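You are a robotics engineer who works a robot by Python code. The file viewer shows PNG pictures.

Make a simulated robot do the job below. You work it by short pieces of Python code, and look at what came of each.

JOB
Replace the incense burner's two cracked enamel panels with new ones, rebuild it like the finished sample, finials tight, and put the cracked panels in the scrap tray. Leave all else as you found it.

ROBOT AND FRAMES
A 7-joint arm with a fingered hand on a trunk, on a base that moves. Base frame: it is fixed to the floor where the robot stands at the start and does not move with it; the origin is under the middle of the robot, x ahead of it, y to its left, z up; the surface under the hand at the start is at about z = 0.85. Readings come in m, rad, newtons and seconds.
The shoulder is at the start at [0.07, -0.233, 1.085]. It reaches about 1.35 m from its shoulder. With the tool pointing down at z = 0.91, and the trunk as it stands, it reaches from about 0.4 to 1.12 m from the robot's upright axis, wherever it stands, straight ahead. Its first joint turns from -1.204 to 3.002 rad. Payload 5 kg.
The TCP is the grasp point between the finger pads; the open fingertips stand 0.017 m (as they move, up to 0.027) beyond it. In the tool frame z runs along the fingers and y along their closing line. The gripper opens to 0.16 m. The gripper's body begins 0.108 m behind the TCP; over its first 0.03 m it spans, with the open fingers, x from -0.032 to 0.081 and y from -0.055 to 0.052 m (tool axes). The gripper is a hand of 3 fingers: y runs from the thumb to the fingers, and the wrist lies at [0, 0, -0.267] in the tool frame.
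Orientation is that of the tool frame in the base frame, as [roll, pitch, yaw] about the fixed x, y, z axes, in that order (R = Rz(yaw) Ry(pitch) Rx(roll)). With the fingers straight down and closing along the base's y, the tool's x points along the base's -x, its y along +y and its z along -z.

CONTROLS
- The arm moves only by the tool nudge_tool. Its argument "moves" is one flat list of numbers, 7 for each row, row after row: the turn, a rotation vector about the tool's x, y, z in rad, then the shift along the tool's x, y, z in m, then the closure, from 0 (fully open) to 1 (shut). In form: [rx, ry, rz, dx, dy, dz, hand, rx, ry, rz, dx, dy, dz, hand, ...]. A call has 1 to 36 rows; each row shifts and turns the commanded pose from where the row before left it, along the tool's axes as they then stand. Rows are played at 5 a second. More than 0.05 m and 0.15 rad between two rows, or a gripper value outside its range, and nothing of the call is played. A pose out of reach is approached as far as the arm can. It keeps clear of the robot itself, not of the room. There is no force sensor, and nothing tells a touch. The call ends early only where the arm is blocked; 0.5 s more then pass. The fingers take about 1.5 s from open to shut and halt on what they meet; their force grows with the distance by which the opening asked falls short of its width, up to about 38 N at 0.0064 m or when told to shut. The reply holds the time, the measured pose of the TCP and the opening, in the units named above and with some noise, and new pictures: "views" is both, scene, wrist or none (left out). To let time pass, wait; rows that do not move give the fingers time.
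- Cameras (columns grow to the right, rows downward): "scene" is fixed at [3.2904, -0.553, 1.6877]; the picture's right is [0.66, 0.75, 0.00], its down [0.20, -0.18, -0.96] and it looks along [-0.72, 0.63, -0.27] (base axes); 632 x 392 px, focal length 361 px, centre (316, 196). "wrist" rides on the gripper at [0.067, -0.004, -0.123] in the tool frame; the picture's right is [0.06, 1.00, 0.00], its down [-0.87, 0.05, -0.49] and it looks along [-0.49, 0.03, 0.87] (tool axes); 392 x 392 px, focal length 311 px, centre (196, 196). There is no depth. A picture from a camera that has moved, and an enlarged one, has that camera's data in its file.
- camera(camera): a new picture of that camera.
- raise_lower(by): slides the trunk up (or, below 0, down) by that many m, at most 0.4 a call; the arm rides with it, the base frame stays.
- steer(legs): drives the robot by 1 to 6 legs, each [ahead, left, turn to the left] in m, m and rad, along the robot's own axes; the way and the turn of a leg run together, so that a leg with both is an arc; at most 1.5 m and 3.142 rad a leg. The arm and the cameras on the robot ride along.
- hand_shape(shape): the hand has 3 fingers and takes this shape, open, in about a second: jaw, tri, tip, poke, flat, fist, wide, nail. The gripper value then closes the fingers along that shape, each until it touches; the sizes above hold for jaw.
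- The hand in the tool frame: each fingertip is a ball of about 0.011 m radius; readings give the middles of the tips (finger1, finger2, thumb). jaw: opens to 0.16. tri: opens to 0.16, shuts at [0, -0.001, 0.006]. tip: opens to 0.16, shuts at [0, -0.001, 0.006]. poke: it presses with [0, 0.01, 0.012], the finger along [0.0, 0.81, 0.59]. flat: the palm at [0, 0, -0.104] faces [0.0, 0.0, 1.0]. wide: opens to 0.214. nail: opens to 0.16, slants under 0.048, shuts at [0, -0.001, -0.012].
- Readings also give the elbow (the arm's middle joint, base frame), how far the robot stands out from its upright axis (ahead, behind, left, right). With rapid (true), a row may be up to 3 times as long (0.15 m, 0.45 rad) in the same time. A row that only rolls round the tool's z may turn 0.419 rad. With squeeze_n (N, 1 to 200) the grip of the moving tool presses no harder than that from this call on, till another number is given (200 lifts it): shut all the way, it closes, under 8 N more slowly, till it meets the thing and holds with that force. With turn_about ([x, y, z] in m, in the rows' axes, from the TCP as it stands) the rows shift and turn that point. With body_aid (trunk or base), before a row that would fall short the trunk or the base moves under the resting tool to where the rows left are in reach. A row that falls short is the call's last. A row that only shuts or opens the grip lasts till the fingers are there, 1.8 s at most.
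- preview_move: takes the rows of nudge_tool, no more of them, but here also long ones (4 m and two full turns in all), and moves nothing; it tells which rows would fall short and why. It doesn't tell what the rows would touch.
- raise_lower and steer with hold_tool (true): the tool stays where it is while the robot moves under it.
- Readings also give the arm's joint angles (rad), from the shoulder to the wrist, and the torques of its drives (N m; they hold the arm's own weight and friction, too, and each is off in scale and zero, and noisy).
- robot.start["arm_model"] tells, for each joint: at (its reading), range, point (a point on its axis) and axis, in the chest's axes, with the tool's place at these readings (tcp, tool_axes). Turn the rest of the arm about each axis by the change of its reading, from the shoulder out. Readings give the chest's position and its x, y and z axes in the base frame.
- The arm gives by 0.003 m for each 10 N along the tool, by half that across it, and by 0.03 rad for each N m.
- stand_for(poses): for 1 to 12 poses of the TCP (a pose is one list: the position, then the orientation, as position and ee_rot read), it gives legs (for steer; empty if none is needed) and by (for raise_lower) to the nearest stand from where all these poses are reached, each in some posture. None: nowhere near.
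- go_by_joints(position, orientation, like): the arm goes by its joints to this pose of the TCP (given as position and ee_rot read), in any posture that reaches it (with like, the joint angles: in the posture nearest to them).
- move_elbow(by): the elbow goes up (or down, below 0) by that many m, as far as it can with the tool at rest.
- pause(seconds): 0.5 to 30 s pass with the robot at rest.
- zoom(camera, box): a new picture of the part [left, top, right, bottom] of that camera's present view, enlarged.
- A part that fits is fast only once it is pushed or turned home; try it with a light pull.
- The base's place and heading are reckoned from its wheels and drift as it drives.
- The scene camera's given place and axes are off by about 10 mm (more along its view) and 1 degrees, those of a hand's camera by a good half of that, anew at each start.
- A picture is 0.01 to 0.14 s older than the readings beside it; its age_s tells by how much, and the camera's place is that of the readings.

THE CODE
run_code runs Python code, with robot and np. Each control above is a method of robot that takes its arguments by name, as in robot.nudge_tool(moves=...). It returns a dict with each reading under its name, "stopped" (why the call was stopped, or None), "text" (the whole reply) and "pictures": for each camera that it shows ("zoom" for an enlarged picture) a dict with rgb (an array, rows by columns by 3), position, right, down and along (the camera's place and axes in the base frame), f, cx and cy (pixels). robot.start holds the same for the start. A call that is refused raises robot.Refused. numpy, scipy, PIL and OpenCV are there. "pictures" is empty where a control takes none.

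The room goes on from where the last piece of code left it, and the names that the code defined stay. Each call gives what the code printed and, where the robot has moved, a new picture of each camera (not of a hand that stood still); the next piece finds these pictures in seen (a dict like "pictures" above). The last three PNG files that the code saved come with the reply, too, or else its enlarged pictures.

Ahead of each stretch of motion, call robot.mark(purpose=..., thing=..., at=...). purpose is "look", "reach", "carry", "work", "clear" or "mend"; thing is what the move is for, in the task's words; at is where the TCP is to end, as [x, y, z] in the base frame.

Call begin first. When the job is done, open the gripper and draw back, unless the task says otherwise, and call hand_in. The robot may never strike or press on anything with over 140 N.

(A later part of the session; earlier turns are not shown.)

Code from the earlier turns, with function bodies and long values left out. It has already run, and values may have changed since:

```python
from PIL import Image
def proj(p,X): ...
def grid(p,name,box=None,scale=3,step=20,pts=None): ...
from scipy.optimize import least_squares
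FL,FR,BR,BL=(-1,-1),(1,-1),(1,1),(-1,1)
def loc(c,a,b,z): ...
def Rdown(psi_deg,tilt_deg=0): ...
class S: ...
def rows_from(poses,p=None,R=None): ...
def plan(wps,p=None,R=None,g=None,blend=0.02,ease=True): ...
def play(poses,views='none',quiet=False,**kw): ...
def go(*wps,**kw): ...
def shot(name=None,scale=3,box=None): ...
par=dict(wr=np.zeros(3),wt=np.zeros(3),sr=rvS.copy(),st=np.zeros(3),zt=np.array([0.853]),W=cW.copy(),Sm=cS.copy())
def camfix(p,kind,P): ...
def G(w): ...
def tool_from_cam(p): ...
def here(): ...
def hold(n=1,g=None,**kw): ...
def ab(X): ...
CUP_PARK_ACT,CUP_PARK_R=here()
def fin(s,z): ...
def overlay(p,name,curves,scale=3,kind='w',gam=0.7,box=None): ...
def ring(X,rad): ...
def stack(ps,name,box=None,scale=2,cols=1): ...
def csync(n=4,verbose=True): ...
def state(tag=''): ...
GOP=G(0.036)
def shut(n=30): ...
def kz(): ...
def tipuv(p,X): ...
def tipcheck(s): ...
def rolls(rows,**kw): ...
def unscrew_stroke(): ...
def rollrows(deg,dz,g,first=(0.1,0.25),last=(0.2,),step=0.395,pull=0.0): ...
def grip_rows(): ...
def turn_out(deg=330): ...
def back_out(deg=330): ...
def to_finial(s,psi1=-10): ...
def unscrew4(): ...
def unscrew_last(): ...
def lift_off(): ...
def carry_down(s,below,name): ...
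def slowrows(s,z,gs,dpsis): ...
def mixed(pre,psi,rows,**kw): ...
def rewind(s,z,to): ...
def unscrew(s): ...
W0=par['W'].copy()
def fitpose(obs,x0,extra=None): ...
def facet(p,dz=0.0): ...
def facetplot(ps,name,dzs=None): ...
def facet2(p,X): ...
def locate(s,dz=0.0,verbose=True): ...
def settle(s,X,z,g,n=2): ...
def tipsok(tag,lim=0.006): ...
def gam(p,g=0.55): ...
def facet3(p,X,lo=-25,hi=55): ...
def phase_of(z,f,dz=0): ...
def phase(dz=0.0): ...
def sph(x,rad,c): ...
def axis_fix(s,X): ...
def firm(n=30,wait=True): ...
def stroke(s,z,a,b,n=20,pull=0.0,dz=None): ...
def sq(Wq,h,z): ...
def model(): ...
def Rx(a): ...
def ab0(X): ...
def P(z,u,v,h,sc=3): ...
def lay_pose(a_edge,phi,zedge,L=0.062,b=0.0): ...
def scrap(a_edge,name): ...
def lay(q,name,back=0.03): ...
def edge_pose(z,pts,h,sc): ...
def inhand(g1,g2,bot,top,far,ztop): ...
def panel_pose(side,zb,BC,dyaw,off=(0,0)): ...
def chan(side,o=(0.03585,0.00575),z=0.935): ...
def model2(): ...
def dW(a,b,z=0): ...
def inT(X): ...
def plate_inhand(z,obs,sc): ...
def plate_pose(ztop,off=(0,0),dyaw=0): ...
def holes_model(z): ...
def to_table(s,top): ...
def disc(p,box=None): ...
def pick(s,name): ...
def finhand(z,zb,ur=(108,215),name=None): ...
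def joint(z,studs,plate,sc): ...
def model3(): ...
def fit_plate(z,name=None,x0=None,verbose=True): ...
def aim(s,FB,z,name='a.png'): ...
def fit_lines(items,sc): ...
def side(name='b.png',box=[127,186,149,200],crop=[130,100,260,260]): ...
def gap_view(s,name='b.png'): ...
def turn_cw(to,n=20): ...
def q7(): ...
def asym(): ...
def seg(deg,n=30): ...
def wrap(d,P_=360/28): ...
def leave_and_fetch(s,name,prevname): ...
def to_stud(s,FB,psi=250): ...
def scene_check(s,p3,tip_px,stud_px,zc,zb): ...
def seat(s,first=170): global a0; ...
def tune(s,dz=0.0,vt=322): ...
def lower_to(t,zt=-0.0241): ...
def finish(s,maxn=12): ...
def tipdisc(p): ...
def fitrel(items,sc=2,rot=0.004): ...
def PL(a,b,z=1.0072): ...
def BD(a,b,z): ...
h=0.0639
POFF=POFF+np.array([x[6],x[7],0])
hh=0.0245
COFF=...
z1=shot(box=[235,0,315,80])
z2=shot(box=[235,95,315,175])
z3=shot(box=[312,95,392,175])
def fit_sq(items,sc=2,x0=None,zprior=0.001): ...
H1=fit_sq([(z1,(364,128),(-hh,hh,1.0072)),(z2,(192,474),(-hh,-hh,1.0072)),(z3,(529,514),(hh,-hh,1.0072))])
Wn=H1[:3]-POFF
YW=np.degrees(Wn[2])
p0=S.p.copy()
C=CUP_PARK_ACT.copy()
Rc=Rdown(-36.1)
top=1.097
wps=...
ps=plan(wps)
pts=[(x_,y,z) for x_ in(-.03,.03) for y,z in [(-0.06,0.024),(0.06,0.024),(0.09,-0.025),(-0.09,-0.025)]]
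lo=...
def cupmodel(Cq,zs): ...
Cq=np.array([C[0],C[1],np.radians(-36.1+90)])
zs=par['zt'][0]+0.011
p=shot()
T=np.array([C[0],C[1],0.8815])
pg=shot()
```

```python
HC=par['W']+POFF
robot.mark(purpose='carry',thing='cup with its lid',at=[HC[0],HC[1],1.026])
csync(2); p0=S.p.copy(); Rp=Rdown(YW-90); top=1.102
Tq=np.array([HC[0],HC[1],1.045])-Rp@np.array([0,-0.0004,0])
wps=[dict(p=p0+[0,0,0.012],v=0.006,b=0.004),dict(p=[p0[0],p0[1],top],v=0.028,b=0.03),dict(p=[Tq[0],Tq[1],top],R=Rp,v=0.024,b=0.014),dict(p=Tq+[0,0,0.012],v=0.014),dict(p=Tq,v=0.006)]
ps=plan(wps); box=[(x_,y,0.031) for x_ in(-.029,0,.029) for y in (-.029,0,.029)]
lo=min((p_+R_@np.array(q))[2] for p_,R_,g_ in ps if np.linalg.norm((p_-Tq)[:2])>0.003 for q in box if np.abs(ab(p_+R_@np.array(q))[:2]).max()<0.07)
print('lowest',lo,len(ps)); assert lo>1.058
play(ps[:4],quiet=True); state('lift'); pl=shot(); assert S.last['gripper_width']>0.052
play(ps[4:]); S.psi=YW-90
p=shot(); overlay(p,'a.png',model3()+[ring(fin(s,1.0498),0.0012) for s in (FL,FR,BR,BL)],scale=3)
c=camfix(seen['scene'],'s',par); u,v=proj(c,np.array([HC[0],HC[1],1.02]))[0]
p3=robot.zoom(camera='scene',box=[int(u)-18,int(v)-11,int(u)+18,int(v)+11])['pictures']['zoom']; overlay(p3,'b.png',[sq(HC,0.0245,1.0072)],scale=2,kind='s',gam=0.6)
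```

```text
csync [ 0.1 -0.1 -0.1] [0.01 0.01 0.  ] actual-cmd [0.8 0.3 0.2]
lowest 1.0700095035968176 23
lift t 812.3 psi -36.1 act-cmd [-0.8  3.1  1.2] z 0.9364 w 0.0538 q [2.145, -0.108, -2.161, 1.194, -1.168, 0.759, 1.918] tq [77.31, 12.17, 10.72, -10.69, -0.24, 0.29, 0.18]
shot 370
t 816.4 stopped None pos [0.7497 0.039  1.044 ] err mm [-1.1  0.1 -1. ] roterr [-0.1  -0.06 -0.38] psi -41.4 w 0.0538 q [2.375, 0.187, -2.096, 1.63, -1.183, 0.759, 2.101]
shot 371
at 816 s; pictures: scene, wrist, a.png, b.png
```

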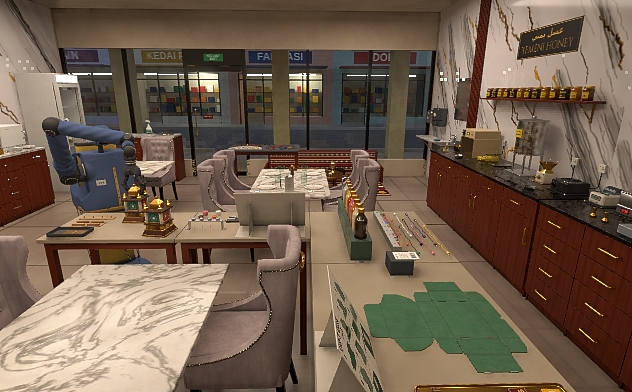

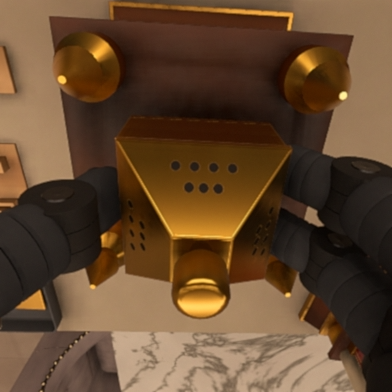

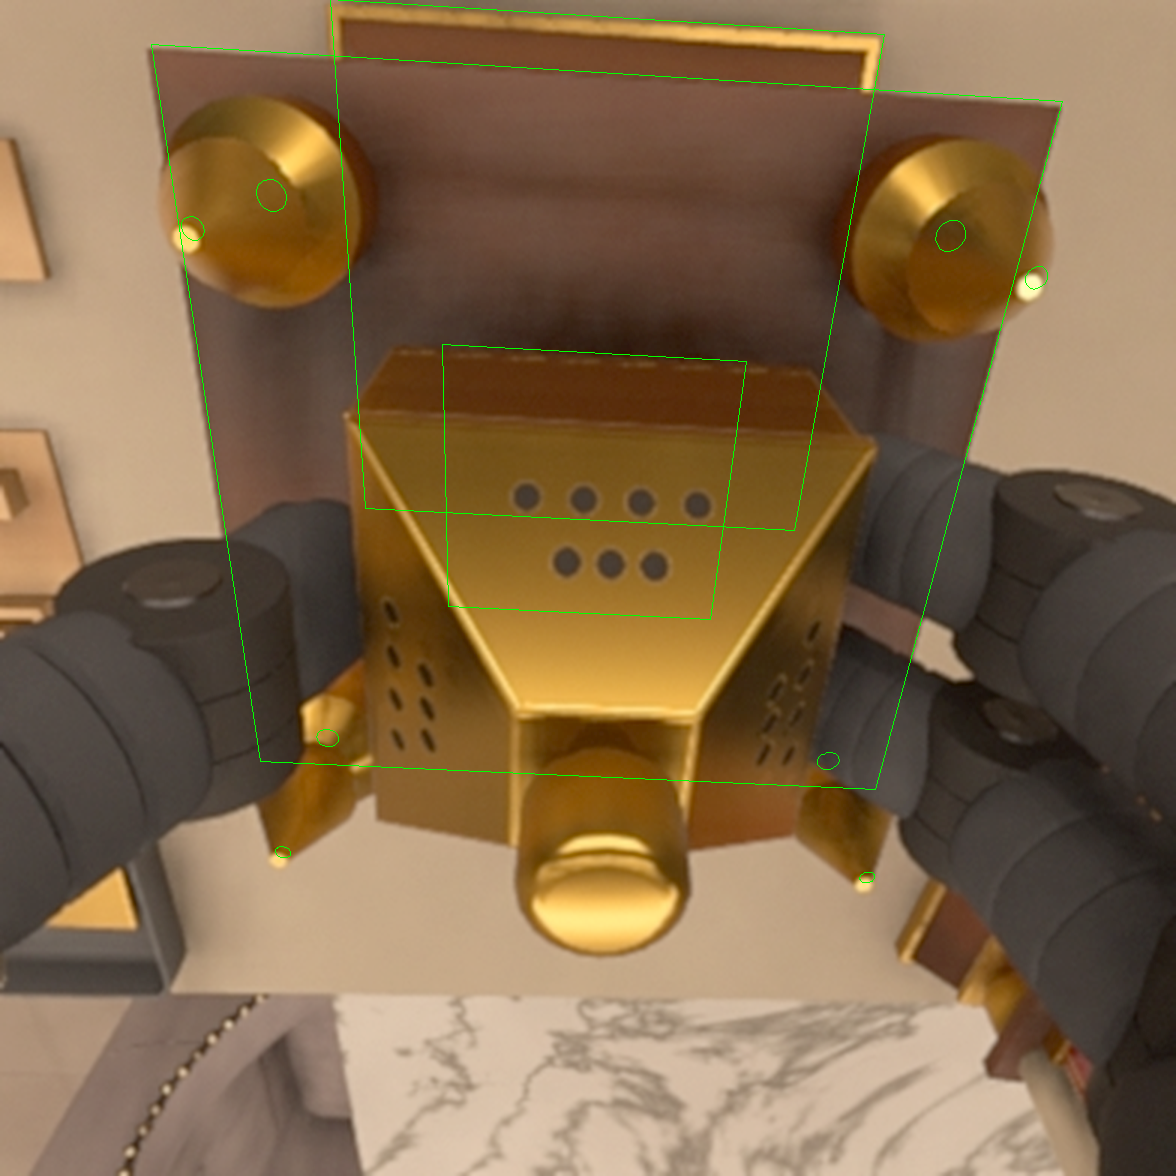

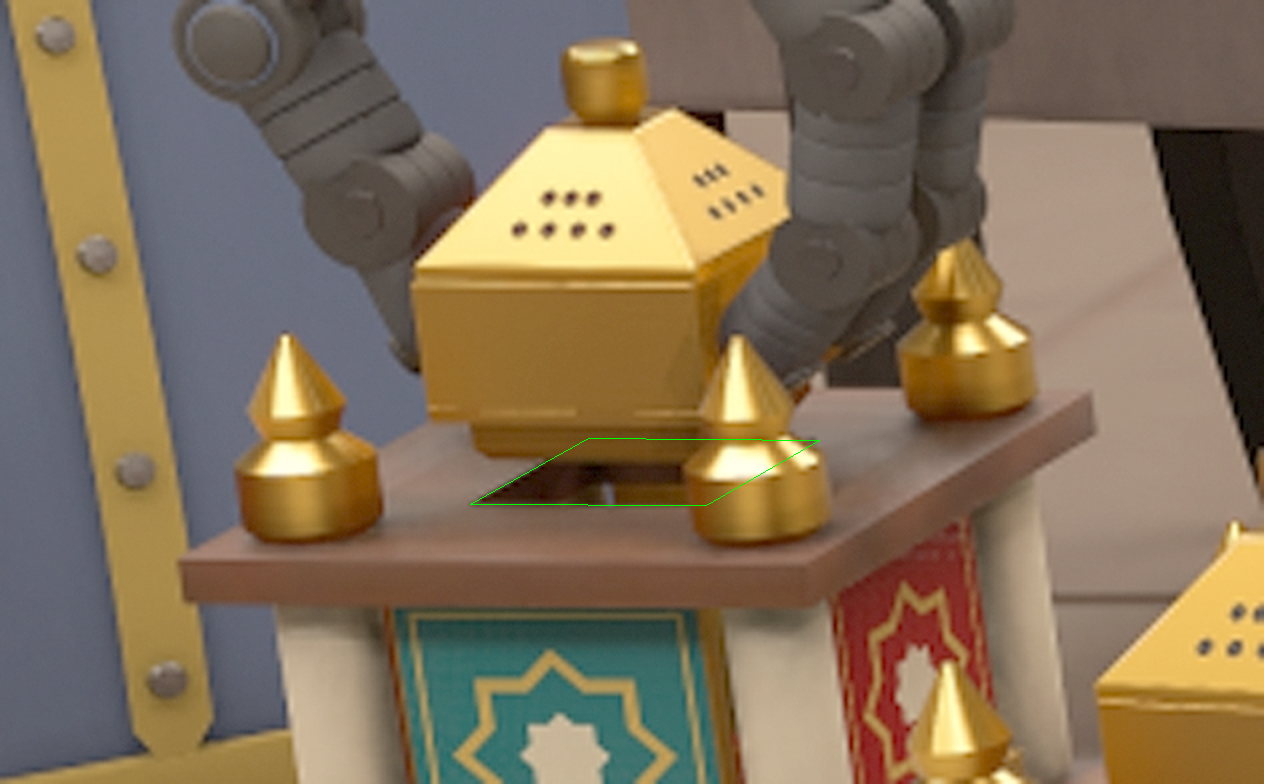

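```python
zA=shot(box=[100,100,180,180]); zB=shot(box=[230,100,310,180]); zC=shot(box=[30,0,110,95]); zD=shot(box=[290,20,370,110])
for z,n in zip((zA,zB),'ab'): 
    im=Image.fromarray(z['rgb']).point(lambda v:int(255*(v/255)**0.6)); zz=dict(z); zz['rgb']=np.array(im); grid(zz,n+'.png',scale=2)
stack([zC,zD],'c.png',scale=2,cols=2); print(zC['rgb'].shape,zD['rgb'].shape)
```

```text
shot 372
shot 373
shot 374
shot 375
(392, 392, 3) (392, 392, 3)
at 816 s; pictures: a.png, b.png, c.png
```

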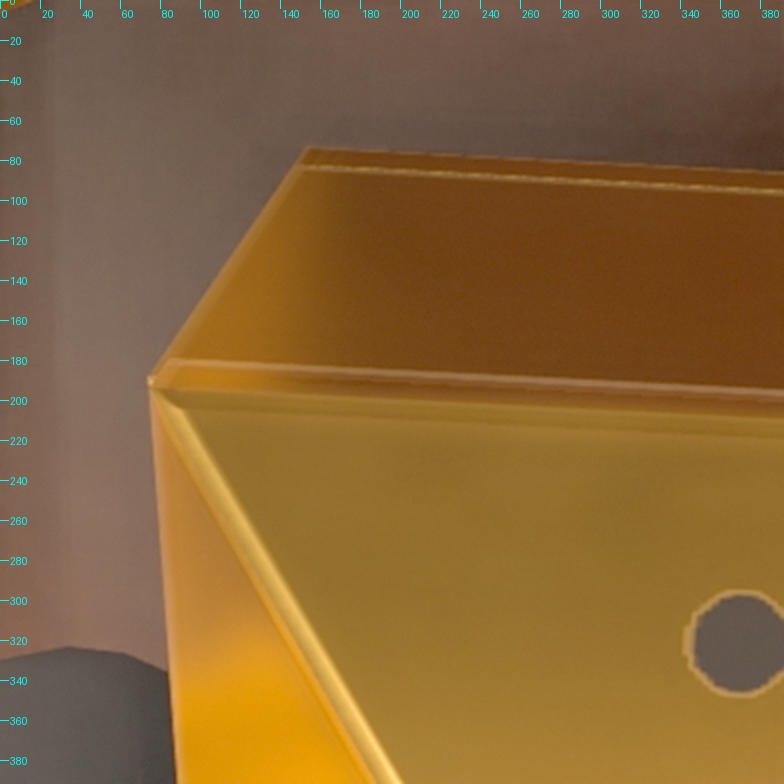

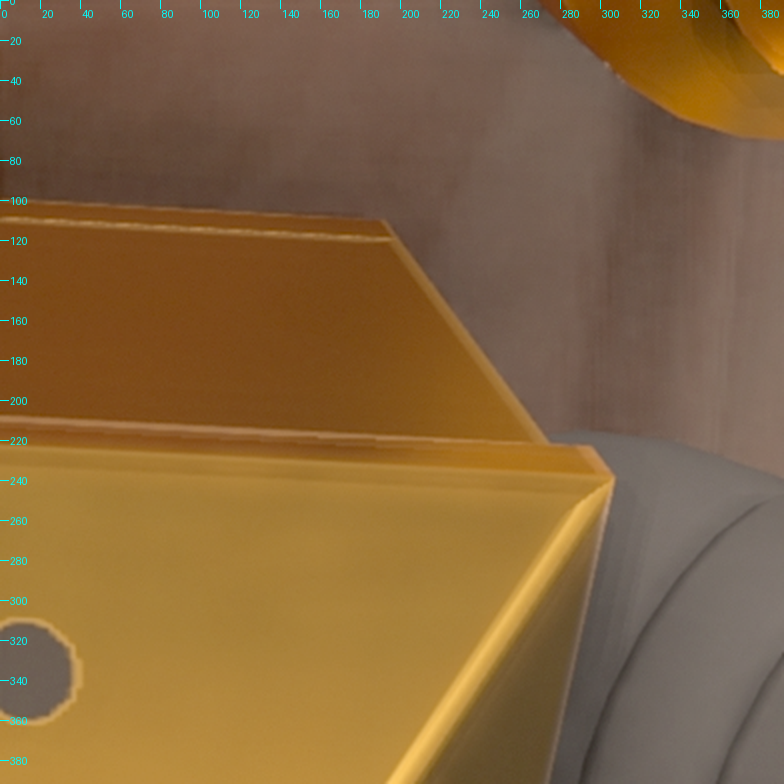

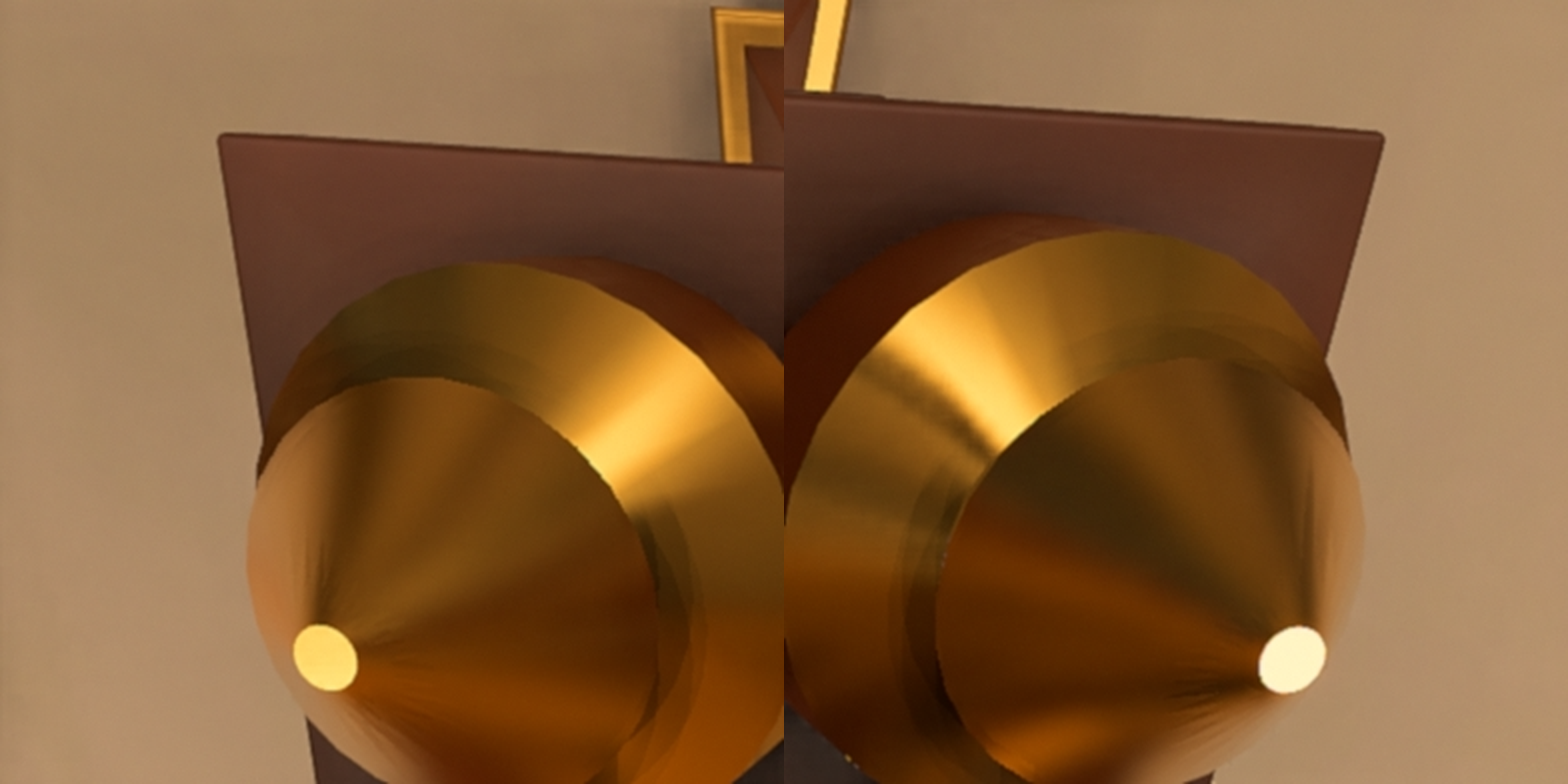

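```python
Hp=fit_sq([(zC,(218,134),(-h,h,1.0072)),(zD,(601,133),(h,h,1.0072))],zprior=0.0007)
Ht=fit_sq([(zC,(326,658),(-.0461,.0461,1.0498)),(zD,(508,660),(.0461,.0461,1.0498)),(p,(279/1.5,859/1.5),(-.0461,-.0461,1.0498)),(p,(864/1.5,884/1.5),(.0461,-.0461,1.0498))],zprior=0.002)
tp,tR=tool_from_cam(zA); zbx=tp[2]-0.0187
Cb=fit_sq([(zA,(307,147),(-.0288,.0288,zbx)),(zB,(384,220),(.0288,.0288,zbx))],zprior=0.0007)
d=Hp[:2]-Cb[:2]; print('hole - cup (mm) world',(d*1000).round(2),'tool',(tR.T@np.r_[d,0]*1000).round(2),'yaw diff',np.degrees(Hp[2]-Cb[2]).round(2),'cup in tool',(tR.T@(np.r_[Cb[:2],tp[2]]-tp)*1000).round(2),'tp',tp)
```

```text
res [ 0.3 -0.  -0.3 -0.1  1.3] xy [0.7508 0.038 ] yaw 49.0 dz 0.9
res [ 0.1 -0.1  0.1 -0.2  0.3  0.4 -0.6 -0.   0.3] xy [0.7509 0.039 ] yaw 49.05 dz 0.6
res [ 0.2 -0.  -0.2 -0.   0.6] xy [0.7504 0.0396] yaw 49.08 dz 0.4
hole - cup (mm) world [ 0.42 -1.55] tool [-1.34 -0.88  0.  ] yaw diff -0.08 cup in tool [ 1.27  0.04 -0.  ] tp [0.75128404 0.03868793 1.04578914]
at 816 s; pictures: none, as the robot has not moved
```

```python
csync(2)
dd=np.r_[d*0.9,0]
go(dict(p=S.p+dd+[0,0,-0.0055],v=0.002),quiet=True); state()
zA=shot(box=[100,100,180,180]); zB=shot(box=[230,100,310,180]); zC=shot(box=[25,0,105,80]); zD=shot(box=[300,10,380,90])
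stack([zA,zB,zC,zD],'c.png',scale=1.5,cols=2)
c=camfix(seen['scene'],'s',par); u,v=proj(c,np.array([HC[0],HC[1],1.012]))[0]
p3=robot.zoom(camera='scene',box=[int(u)-11,int(v)-7,int(u)+11,int(v)+7])['pictures']['zoom']; overlay(p3,'b.png',[],scale=2,kind='s',gam=0.6)
```

```text
csync [-0.3 -0.1 -0.4] [ 0.   -0.01 -0.02] actual-cmd [ 0.8 -0.1  1.2]
 t 817.4 psi -41.02401323016078 act-cmd [-0.3  1.3  2.8] z 1.0419 w 0.0538 q [2.368, 0.19, -2.096, 1.637, -1.18, 0.749, 2.105] tq [65.3, 4.06, 12.73, -10.51, -0.24, 0.17, 0.2]
shot 376
shot 377
shot 378
shot 379
at 817 s; pictures: scene, wrist, c.png, b.png
```

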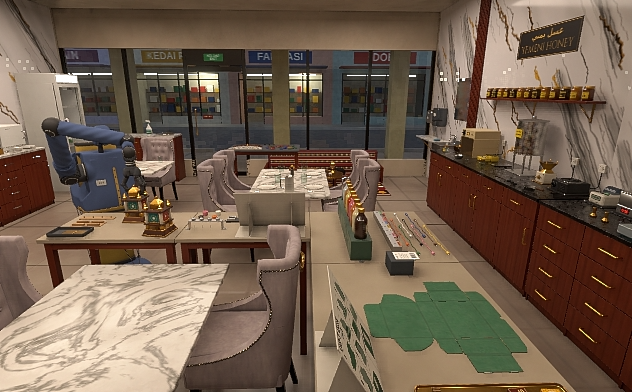

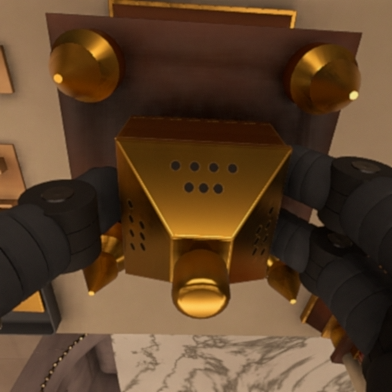

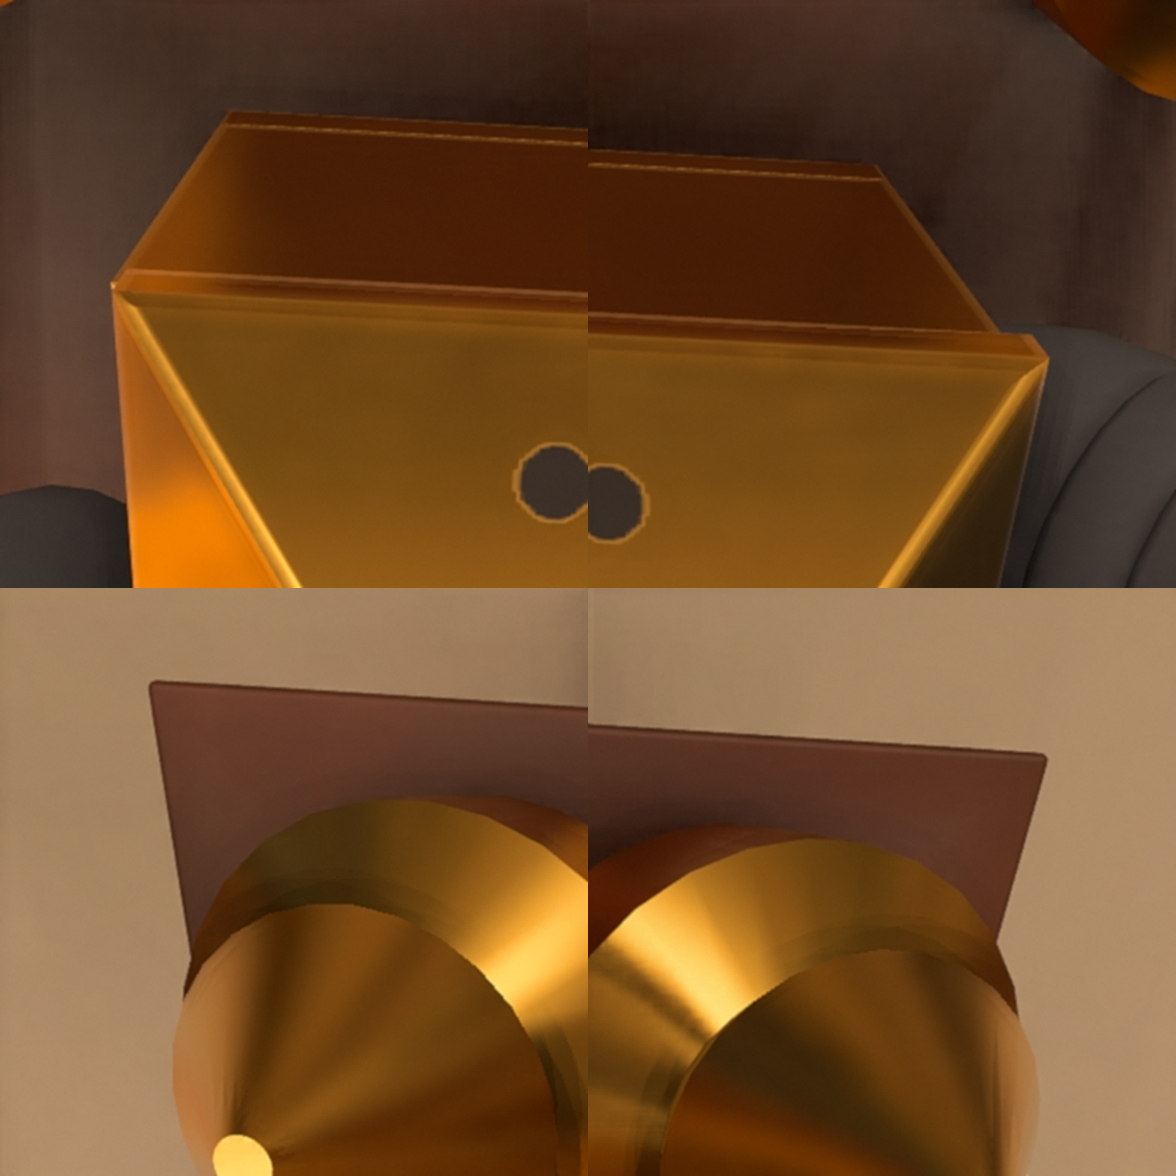

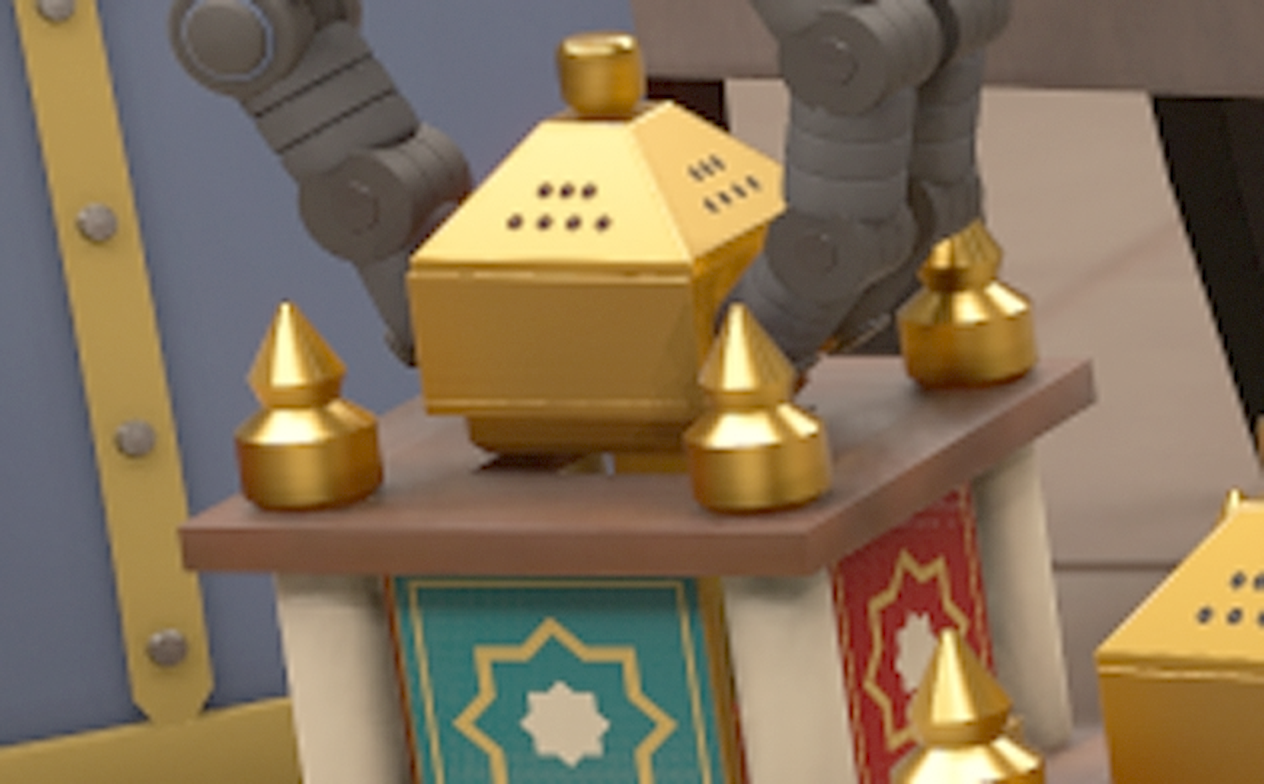

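```python
Hp=fit_sq([(zC,(149,681-588),(-h,h,1.0072)),(zD,(1048-588,756-588),(h,h,1.0072))],sc=1.5,zprior=0.001)
tp,tR=tool_from_cam(zA); zbx=tp[2]-0.0187
Cb=fit_sq([(zA,(307*.75,147*.75),(-.0288,.0288,zbx)),(zB,(384*.75,220*.75),(.0288,.0288,zbx))],sc=1.5,zprior=0.001)
d=Hp[:2]-Cb[:2]; print('hole - cup (mm) world',(d*1000).round(2),'tool',(tR.T@np.r_[d,0]*1000).round(2),'yaw diff',np.degrees(Hp[2]-Cb[2]).round(2),'box above plate',((zbx+Cb[3]-1.0072-Hp[3])*1000).round(1),'cmd z',S.p[2])
if np.linalg.norm(d)<0.0012:
    go(dict(p=S.p+np.r_[d*0.6,-0.003],v=0.0015,b=0),dict(p=S.p+np.r_[d*0.6,-0.008],v=0.0018),quiet=True); state('entering')
    zA2=shot(box=[100,100,180,180]); zB2=shot(box=[230,100,310,180]); stack([zA,zB,zA2,zB2],'c.png',scale=1.2,cols=2)
    p3=robot.zoom(camera='scene',box=[int(u)-11,int(v)-7,int(u)+11,int(v)+7])['pictures']['zoom']; overlay(p3,'b.png',[],scale=2,kind='s',gam=0.6)
```

```text
res [ 0.3 -0.  -0.3 -0.1  2.1] xy [0.7498 0.0395] yaw 48.99 dz 2.1
res [ 0.1 -0.  -0.1 -0.   0.4] xy [0.7497 0.0396] yaw 49.1 dz 0.4
hole - cup (mm) world [ 0.16 -0.11] tool [-0.2   0.02  0.  ] yaw diff -0.12 box above plate 14.3 cmd z 1.0391191244245426
entering t 818.8 psi -41.02401323016078 act-cmd [0.9 0.4 1.4] z 1.0326 w 0.0513 q [2.358, 0.194, -2.094, 1.644, -1.176, 0.737, 2.112] tq [65.92, 5.18, 13.31, -10.15, -0.14, 0.12, 0.21]
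shot 380
shot 381
at 819 s; pictures: scene, wrist, c.png, b.png
```

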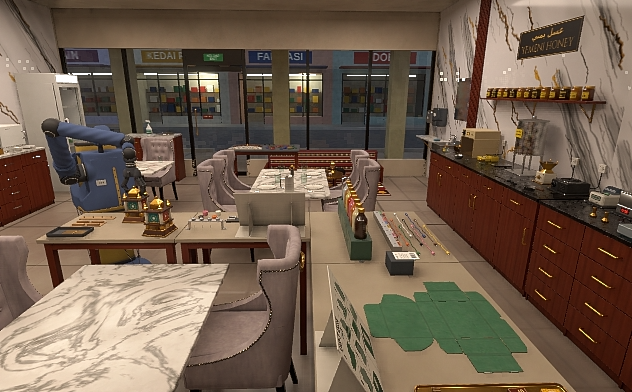

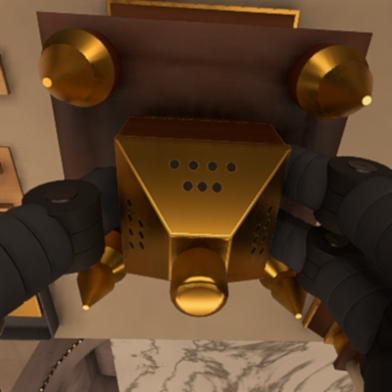

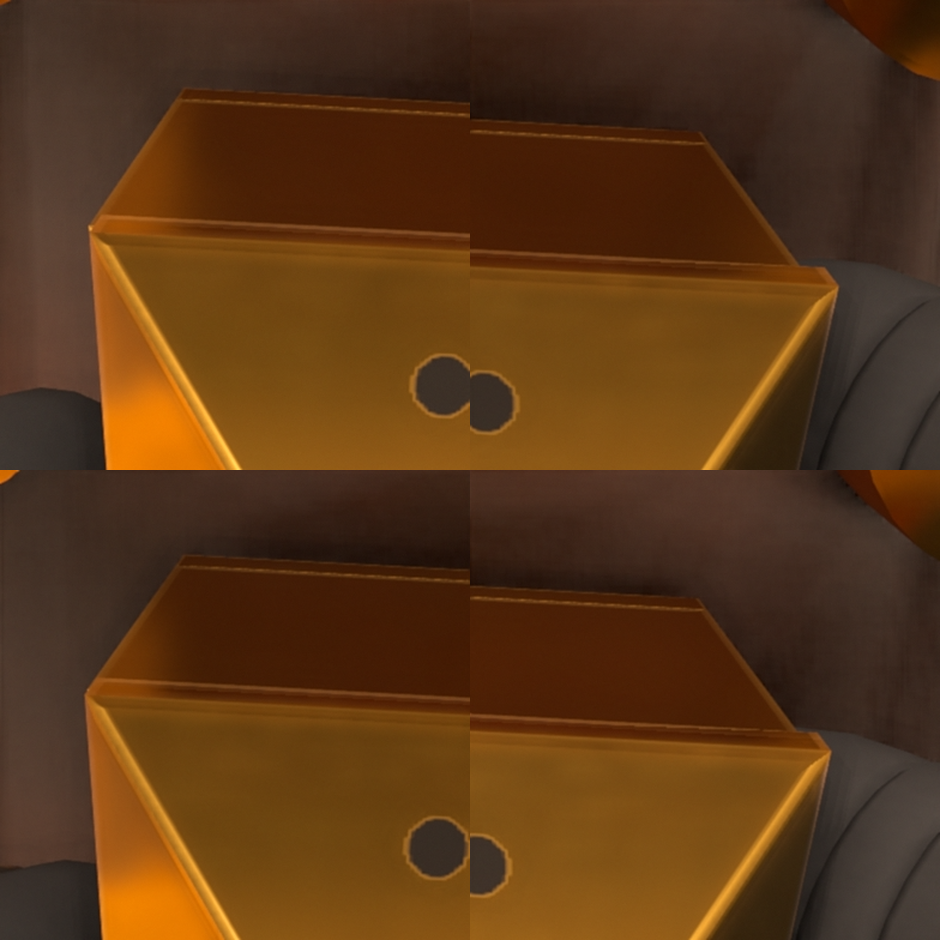

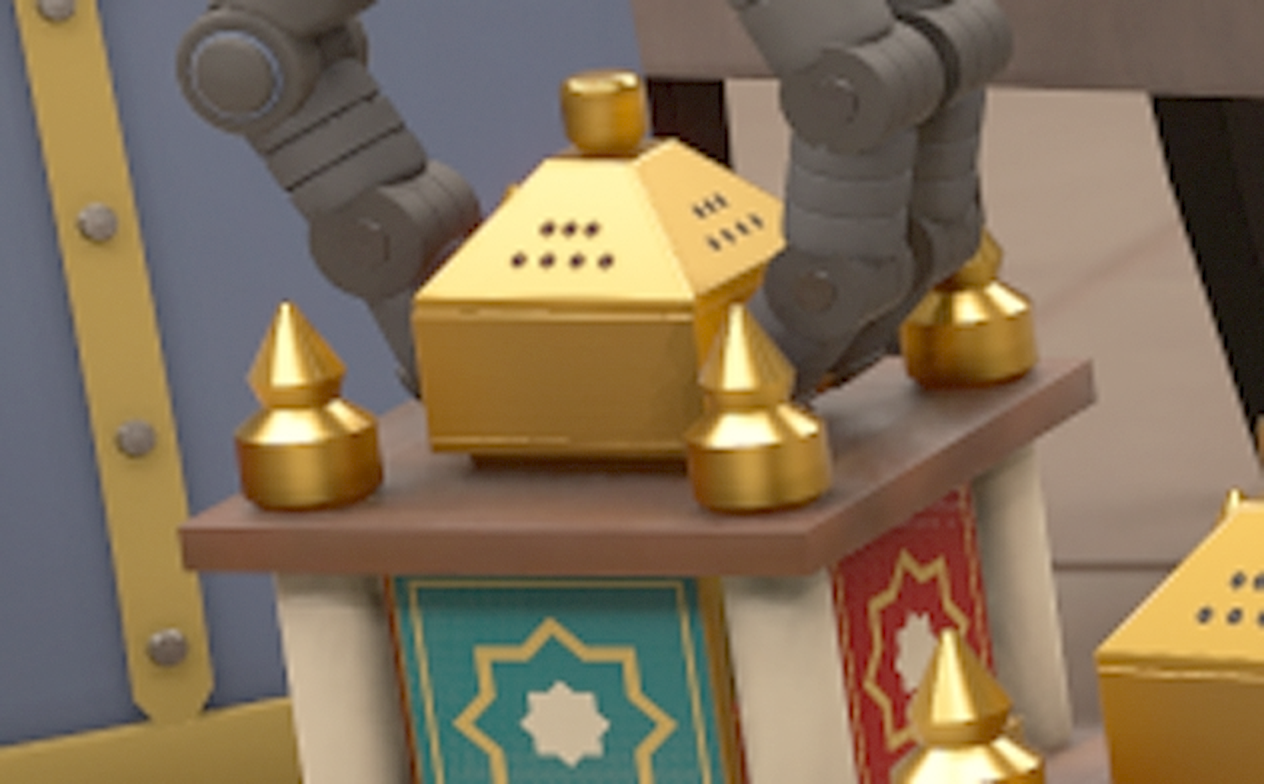

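```python
go(dict(p=[S.p[0],S.p[1],1.0253],v=0.002),quiet=True); state('down')
p3=robot.zoom(camera='scene',box=[int(u)-11,int(v)-7,int(u)+11,int(v)+7])['pictures']['zoom']; overlay(p3,'b.png',[],scale=2,kind='s',gam=0.6)
```

```text
down t 819.9 psi -41.02401323016078 act-cmd [0.6 0.8 3.2] z 1.0285 w 0.0513 q [2.351, 0.195, -2.093, 1.648, -1.173, 0.728, 2.117] tq [62.86, 2.86, 12.65, -9.54, -0.07, 0.38, 0.2]
at 820 s; pictures: scene, wrist, b.png
```

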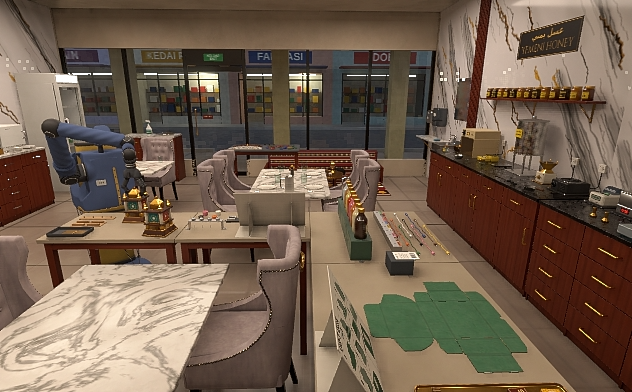

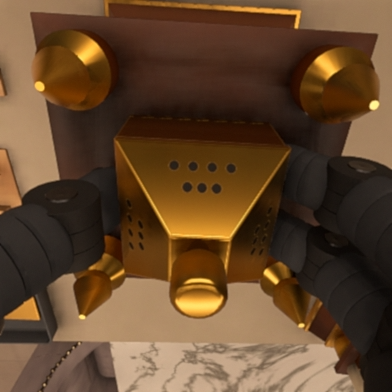

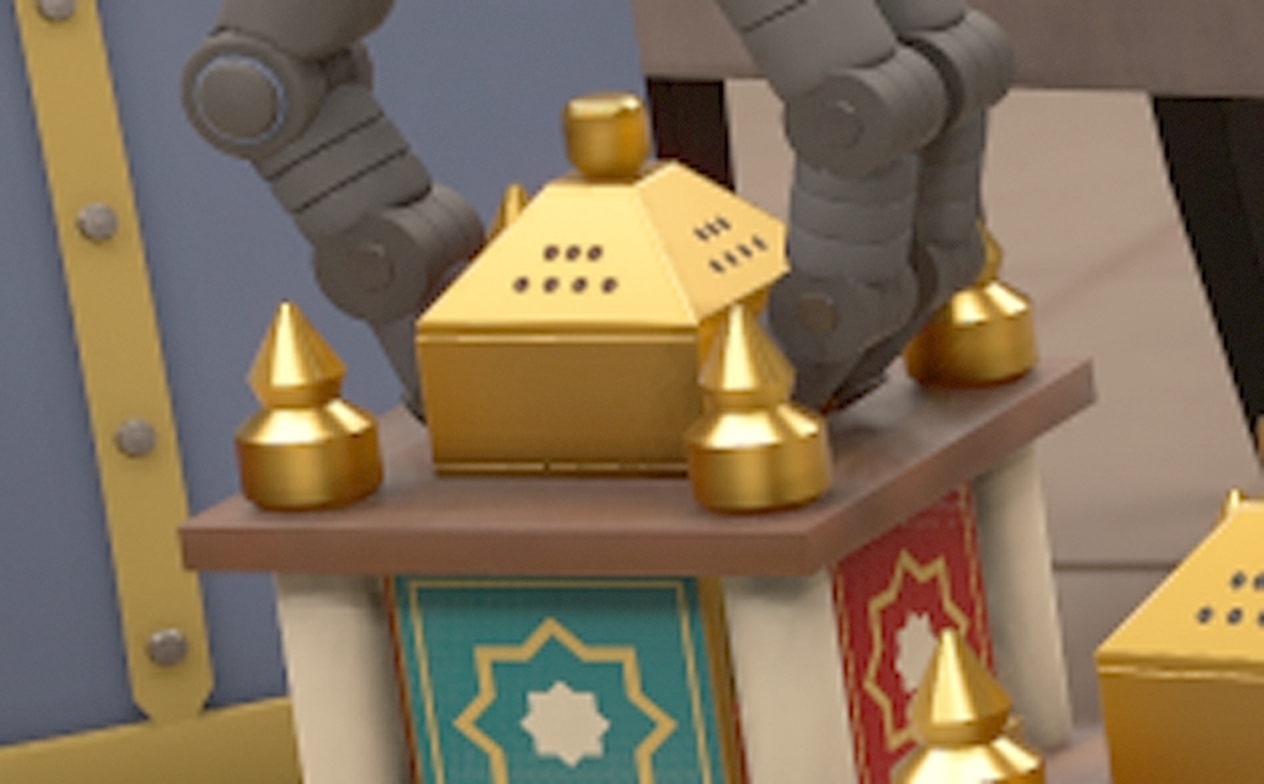

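```python
E=np.array([0.53,0.03,1.07])
robot.mark(purpose='clear',thing='cup with its lid',at=list(E))
play([(S.p+[0,0,0.0008],S.R,G(0.06)),(S.p+[0,0,0.0015],S.R,G(0.072))],quiet=True); csync(2); state('open')
p0=S.p.copy(); top=1.125
wps=[dict(p=[p0[0],p0[1],1.05],v=0.012,b=0.004),dict(p=[p0[0],p0[1],top],v=0.028,b=0.012),dict(p=[0.63,0.034,top],R=Rdown(-20),g=G(0.11),v=0.035,b=0.03),dict(p=E,R=Rdown(0),g=0.0,v=0.035)]
ps=plan(wps); pts=[(x_,y,z) for x_ in(-.03,0,.03) for y,z in [(-0.06,0.027),(0.06,0.027),(-0.04,0.027),(0.04,0.027)]]
lo=min((p_+R_@np.array(q))[2] for p_,R_,g_ in ps if np.linalg.norm((p_-p0)[:2])>0.004 for q in pts if np.abs(ab(p_+R_@np.array(q))[:2]).max()<0.07)
pv=robot.preview_move(moves=rows_from(ps)); print('lowest',lo,len(ps),pv['text'][:400]); assert lo>1.085
play(ps); S.psi=0
p=shot('a.png',scale=3)
```

```text
csync [0.2 0.  0.3] [-0.   -0.    0.01] actual-cmd [0.8 0.6 1.3]
open t 821.5 psi -41.02401323016078 act-cmd [0.8 0.6 1.3] z 1.0283 w 0.0708 q [2.351, 0.195, -2.093, 1.648, -1.175, 0.728, 2.115] tq [64.25, 3.98, 12.42, -9.64, -0.18, 0.21, 0.19]
lowest 1.0979952077896273 13 every row is in reach
fingertips at the last pose, as now bent (base frame): [[0.515, 0.076, 1.064], [0.545, 0.076, 1.064], [0.53, -0.017, 1.065]]
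t 824.6 stopped None pos [0.5295 0.0303 1.0723] err mm [-0.5  0.3  2.3] roterr [ 0.09 -0.23  0.26] psi 0.3 w 0.1588 q [2.552, 0.335, -1.918, 2.112, -1.065, 0.778, 1.815]
shot 382
at 825 s; pictures: scene, wrist, a.png
```

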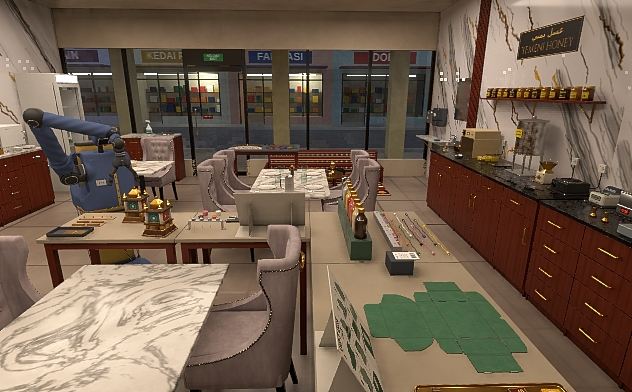

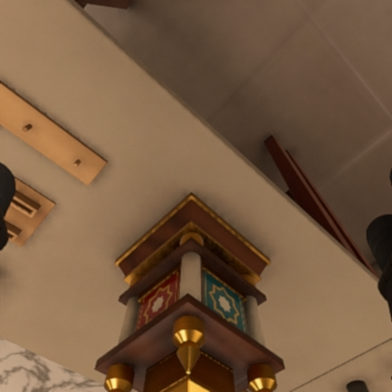

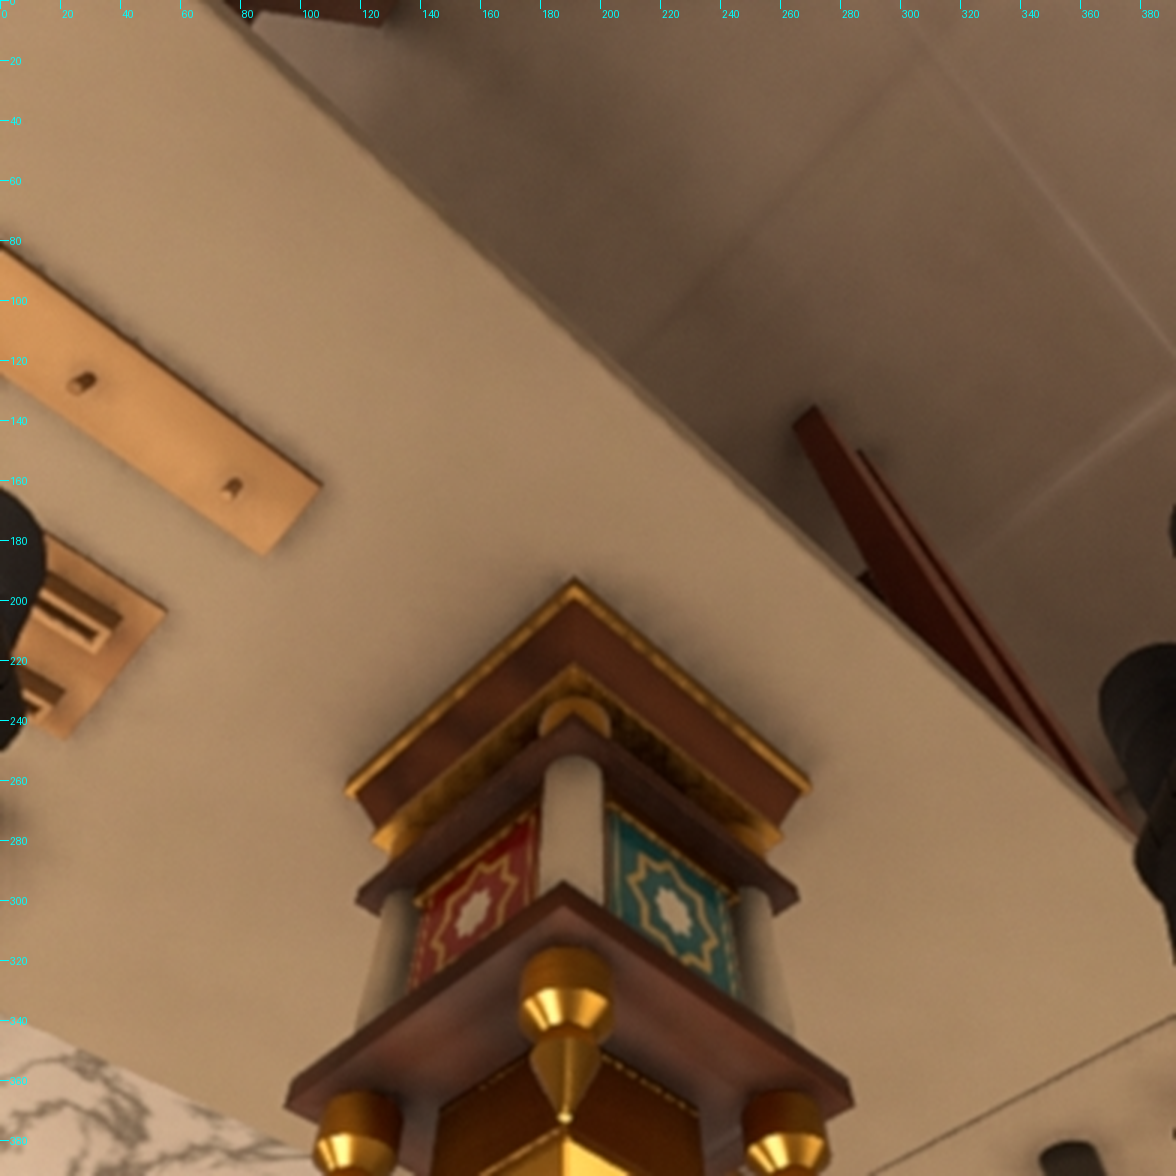

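```python
z=shot(box=[110,230,272,392]); im=Image.fromarray(z['rgb']).rotate(180).resize((980,980),Image.LANCZOS).point(lambda v:int(255*(v/255)**0.7)); im.save('a.png')
c=camfix(seen['scene'],'s',par); u,v=proj(c,np.array([0.85,0.07,0.97]))[0]
p3=robot.zoom(camera='scene',box=[int(u)-48,int(v)-26,int(u)+48,int(v)+34])['pictures']['zoom']
K=par['W']+POFF; Sm=par['Sm']
cv=[ring(fin(s,1.0498),0.002) for s in (FL,FR,BR,BL)]+[ring(np.array([K[0],K[1],1.0797]),0.007),ring(np.array([Sm[0],Sm[1],1.0797]),0.007)]
overlay(p3,'b.png',cv,scale=2.2,kind='s',gam=0.7)
p4=robot.zoom(camera='scene',box=[35,195,145,263])['pictures']['zoom']; overlay(p4,'c.png',[],scale=2,kind='s',gam=0.7)
```

```text
shot 383
at 825 s; pictures: a.png, b.png, c.png
```

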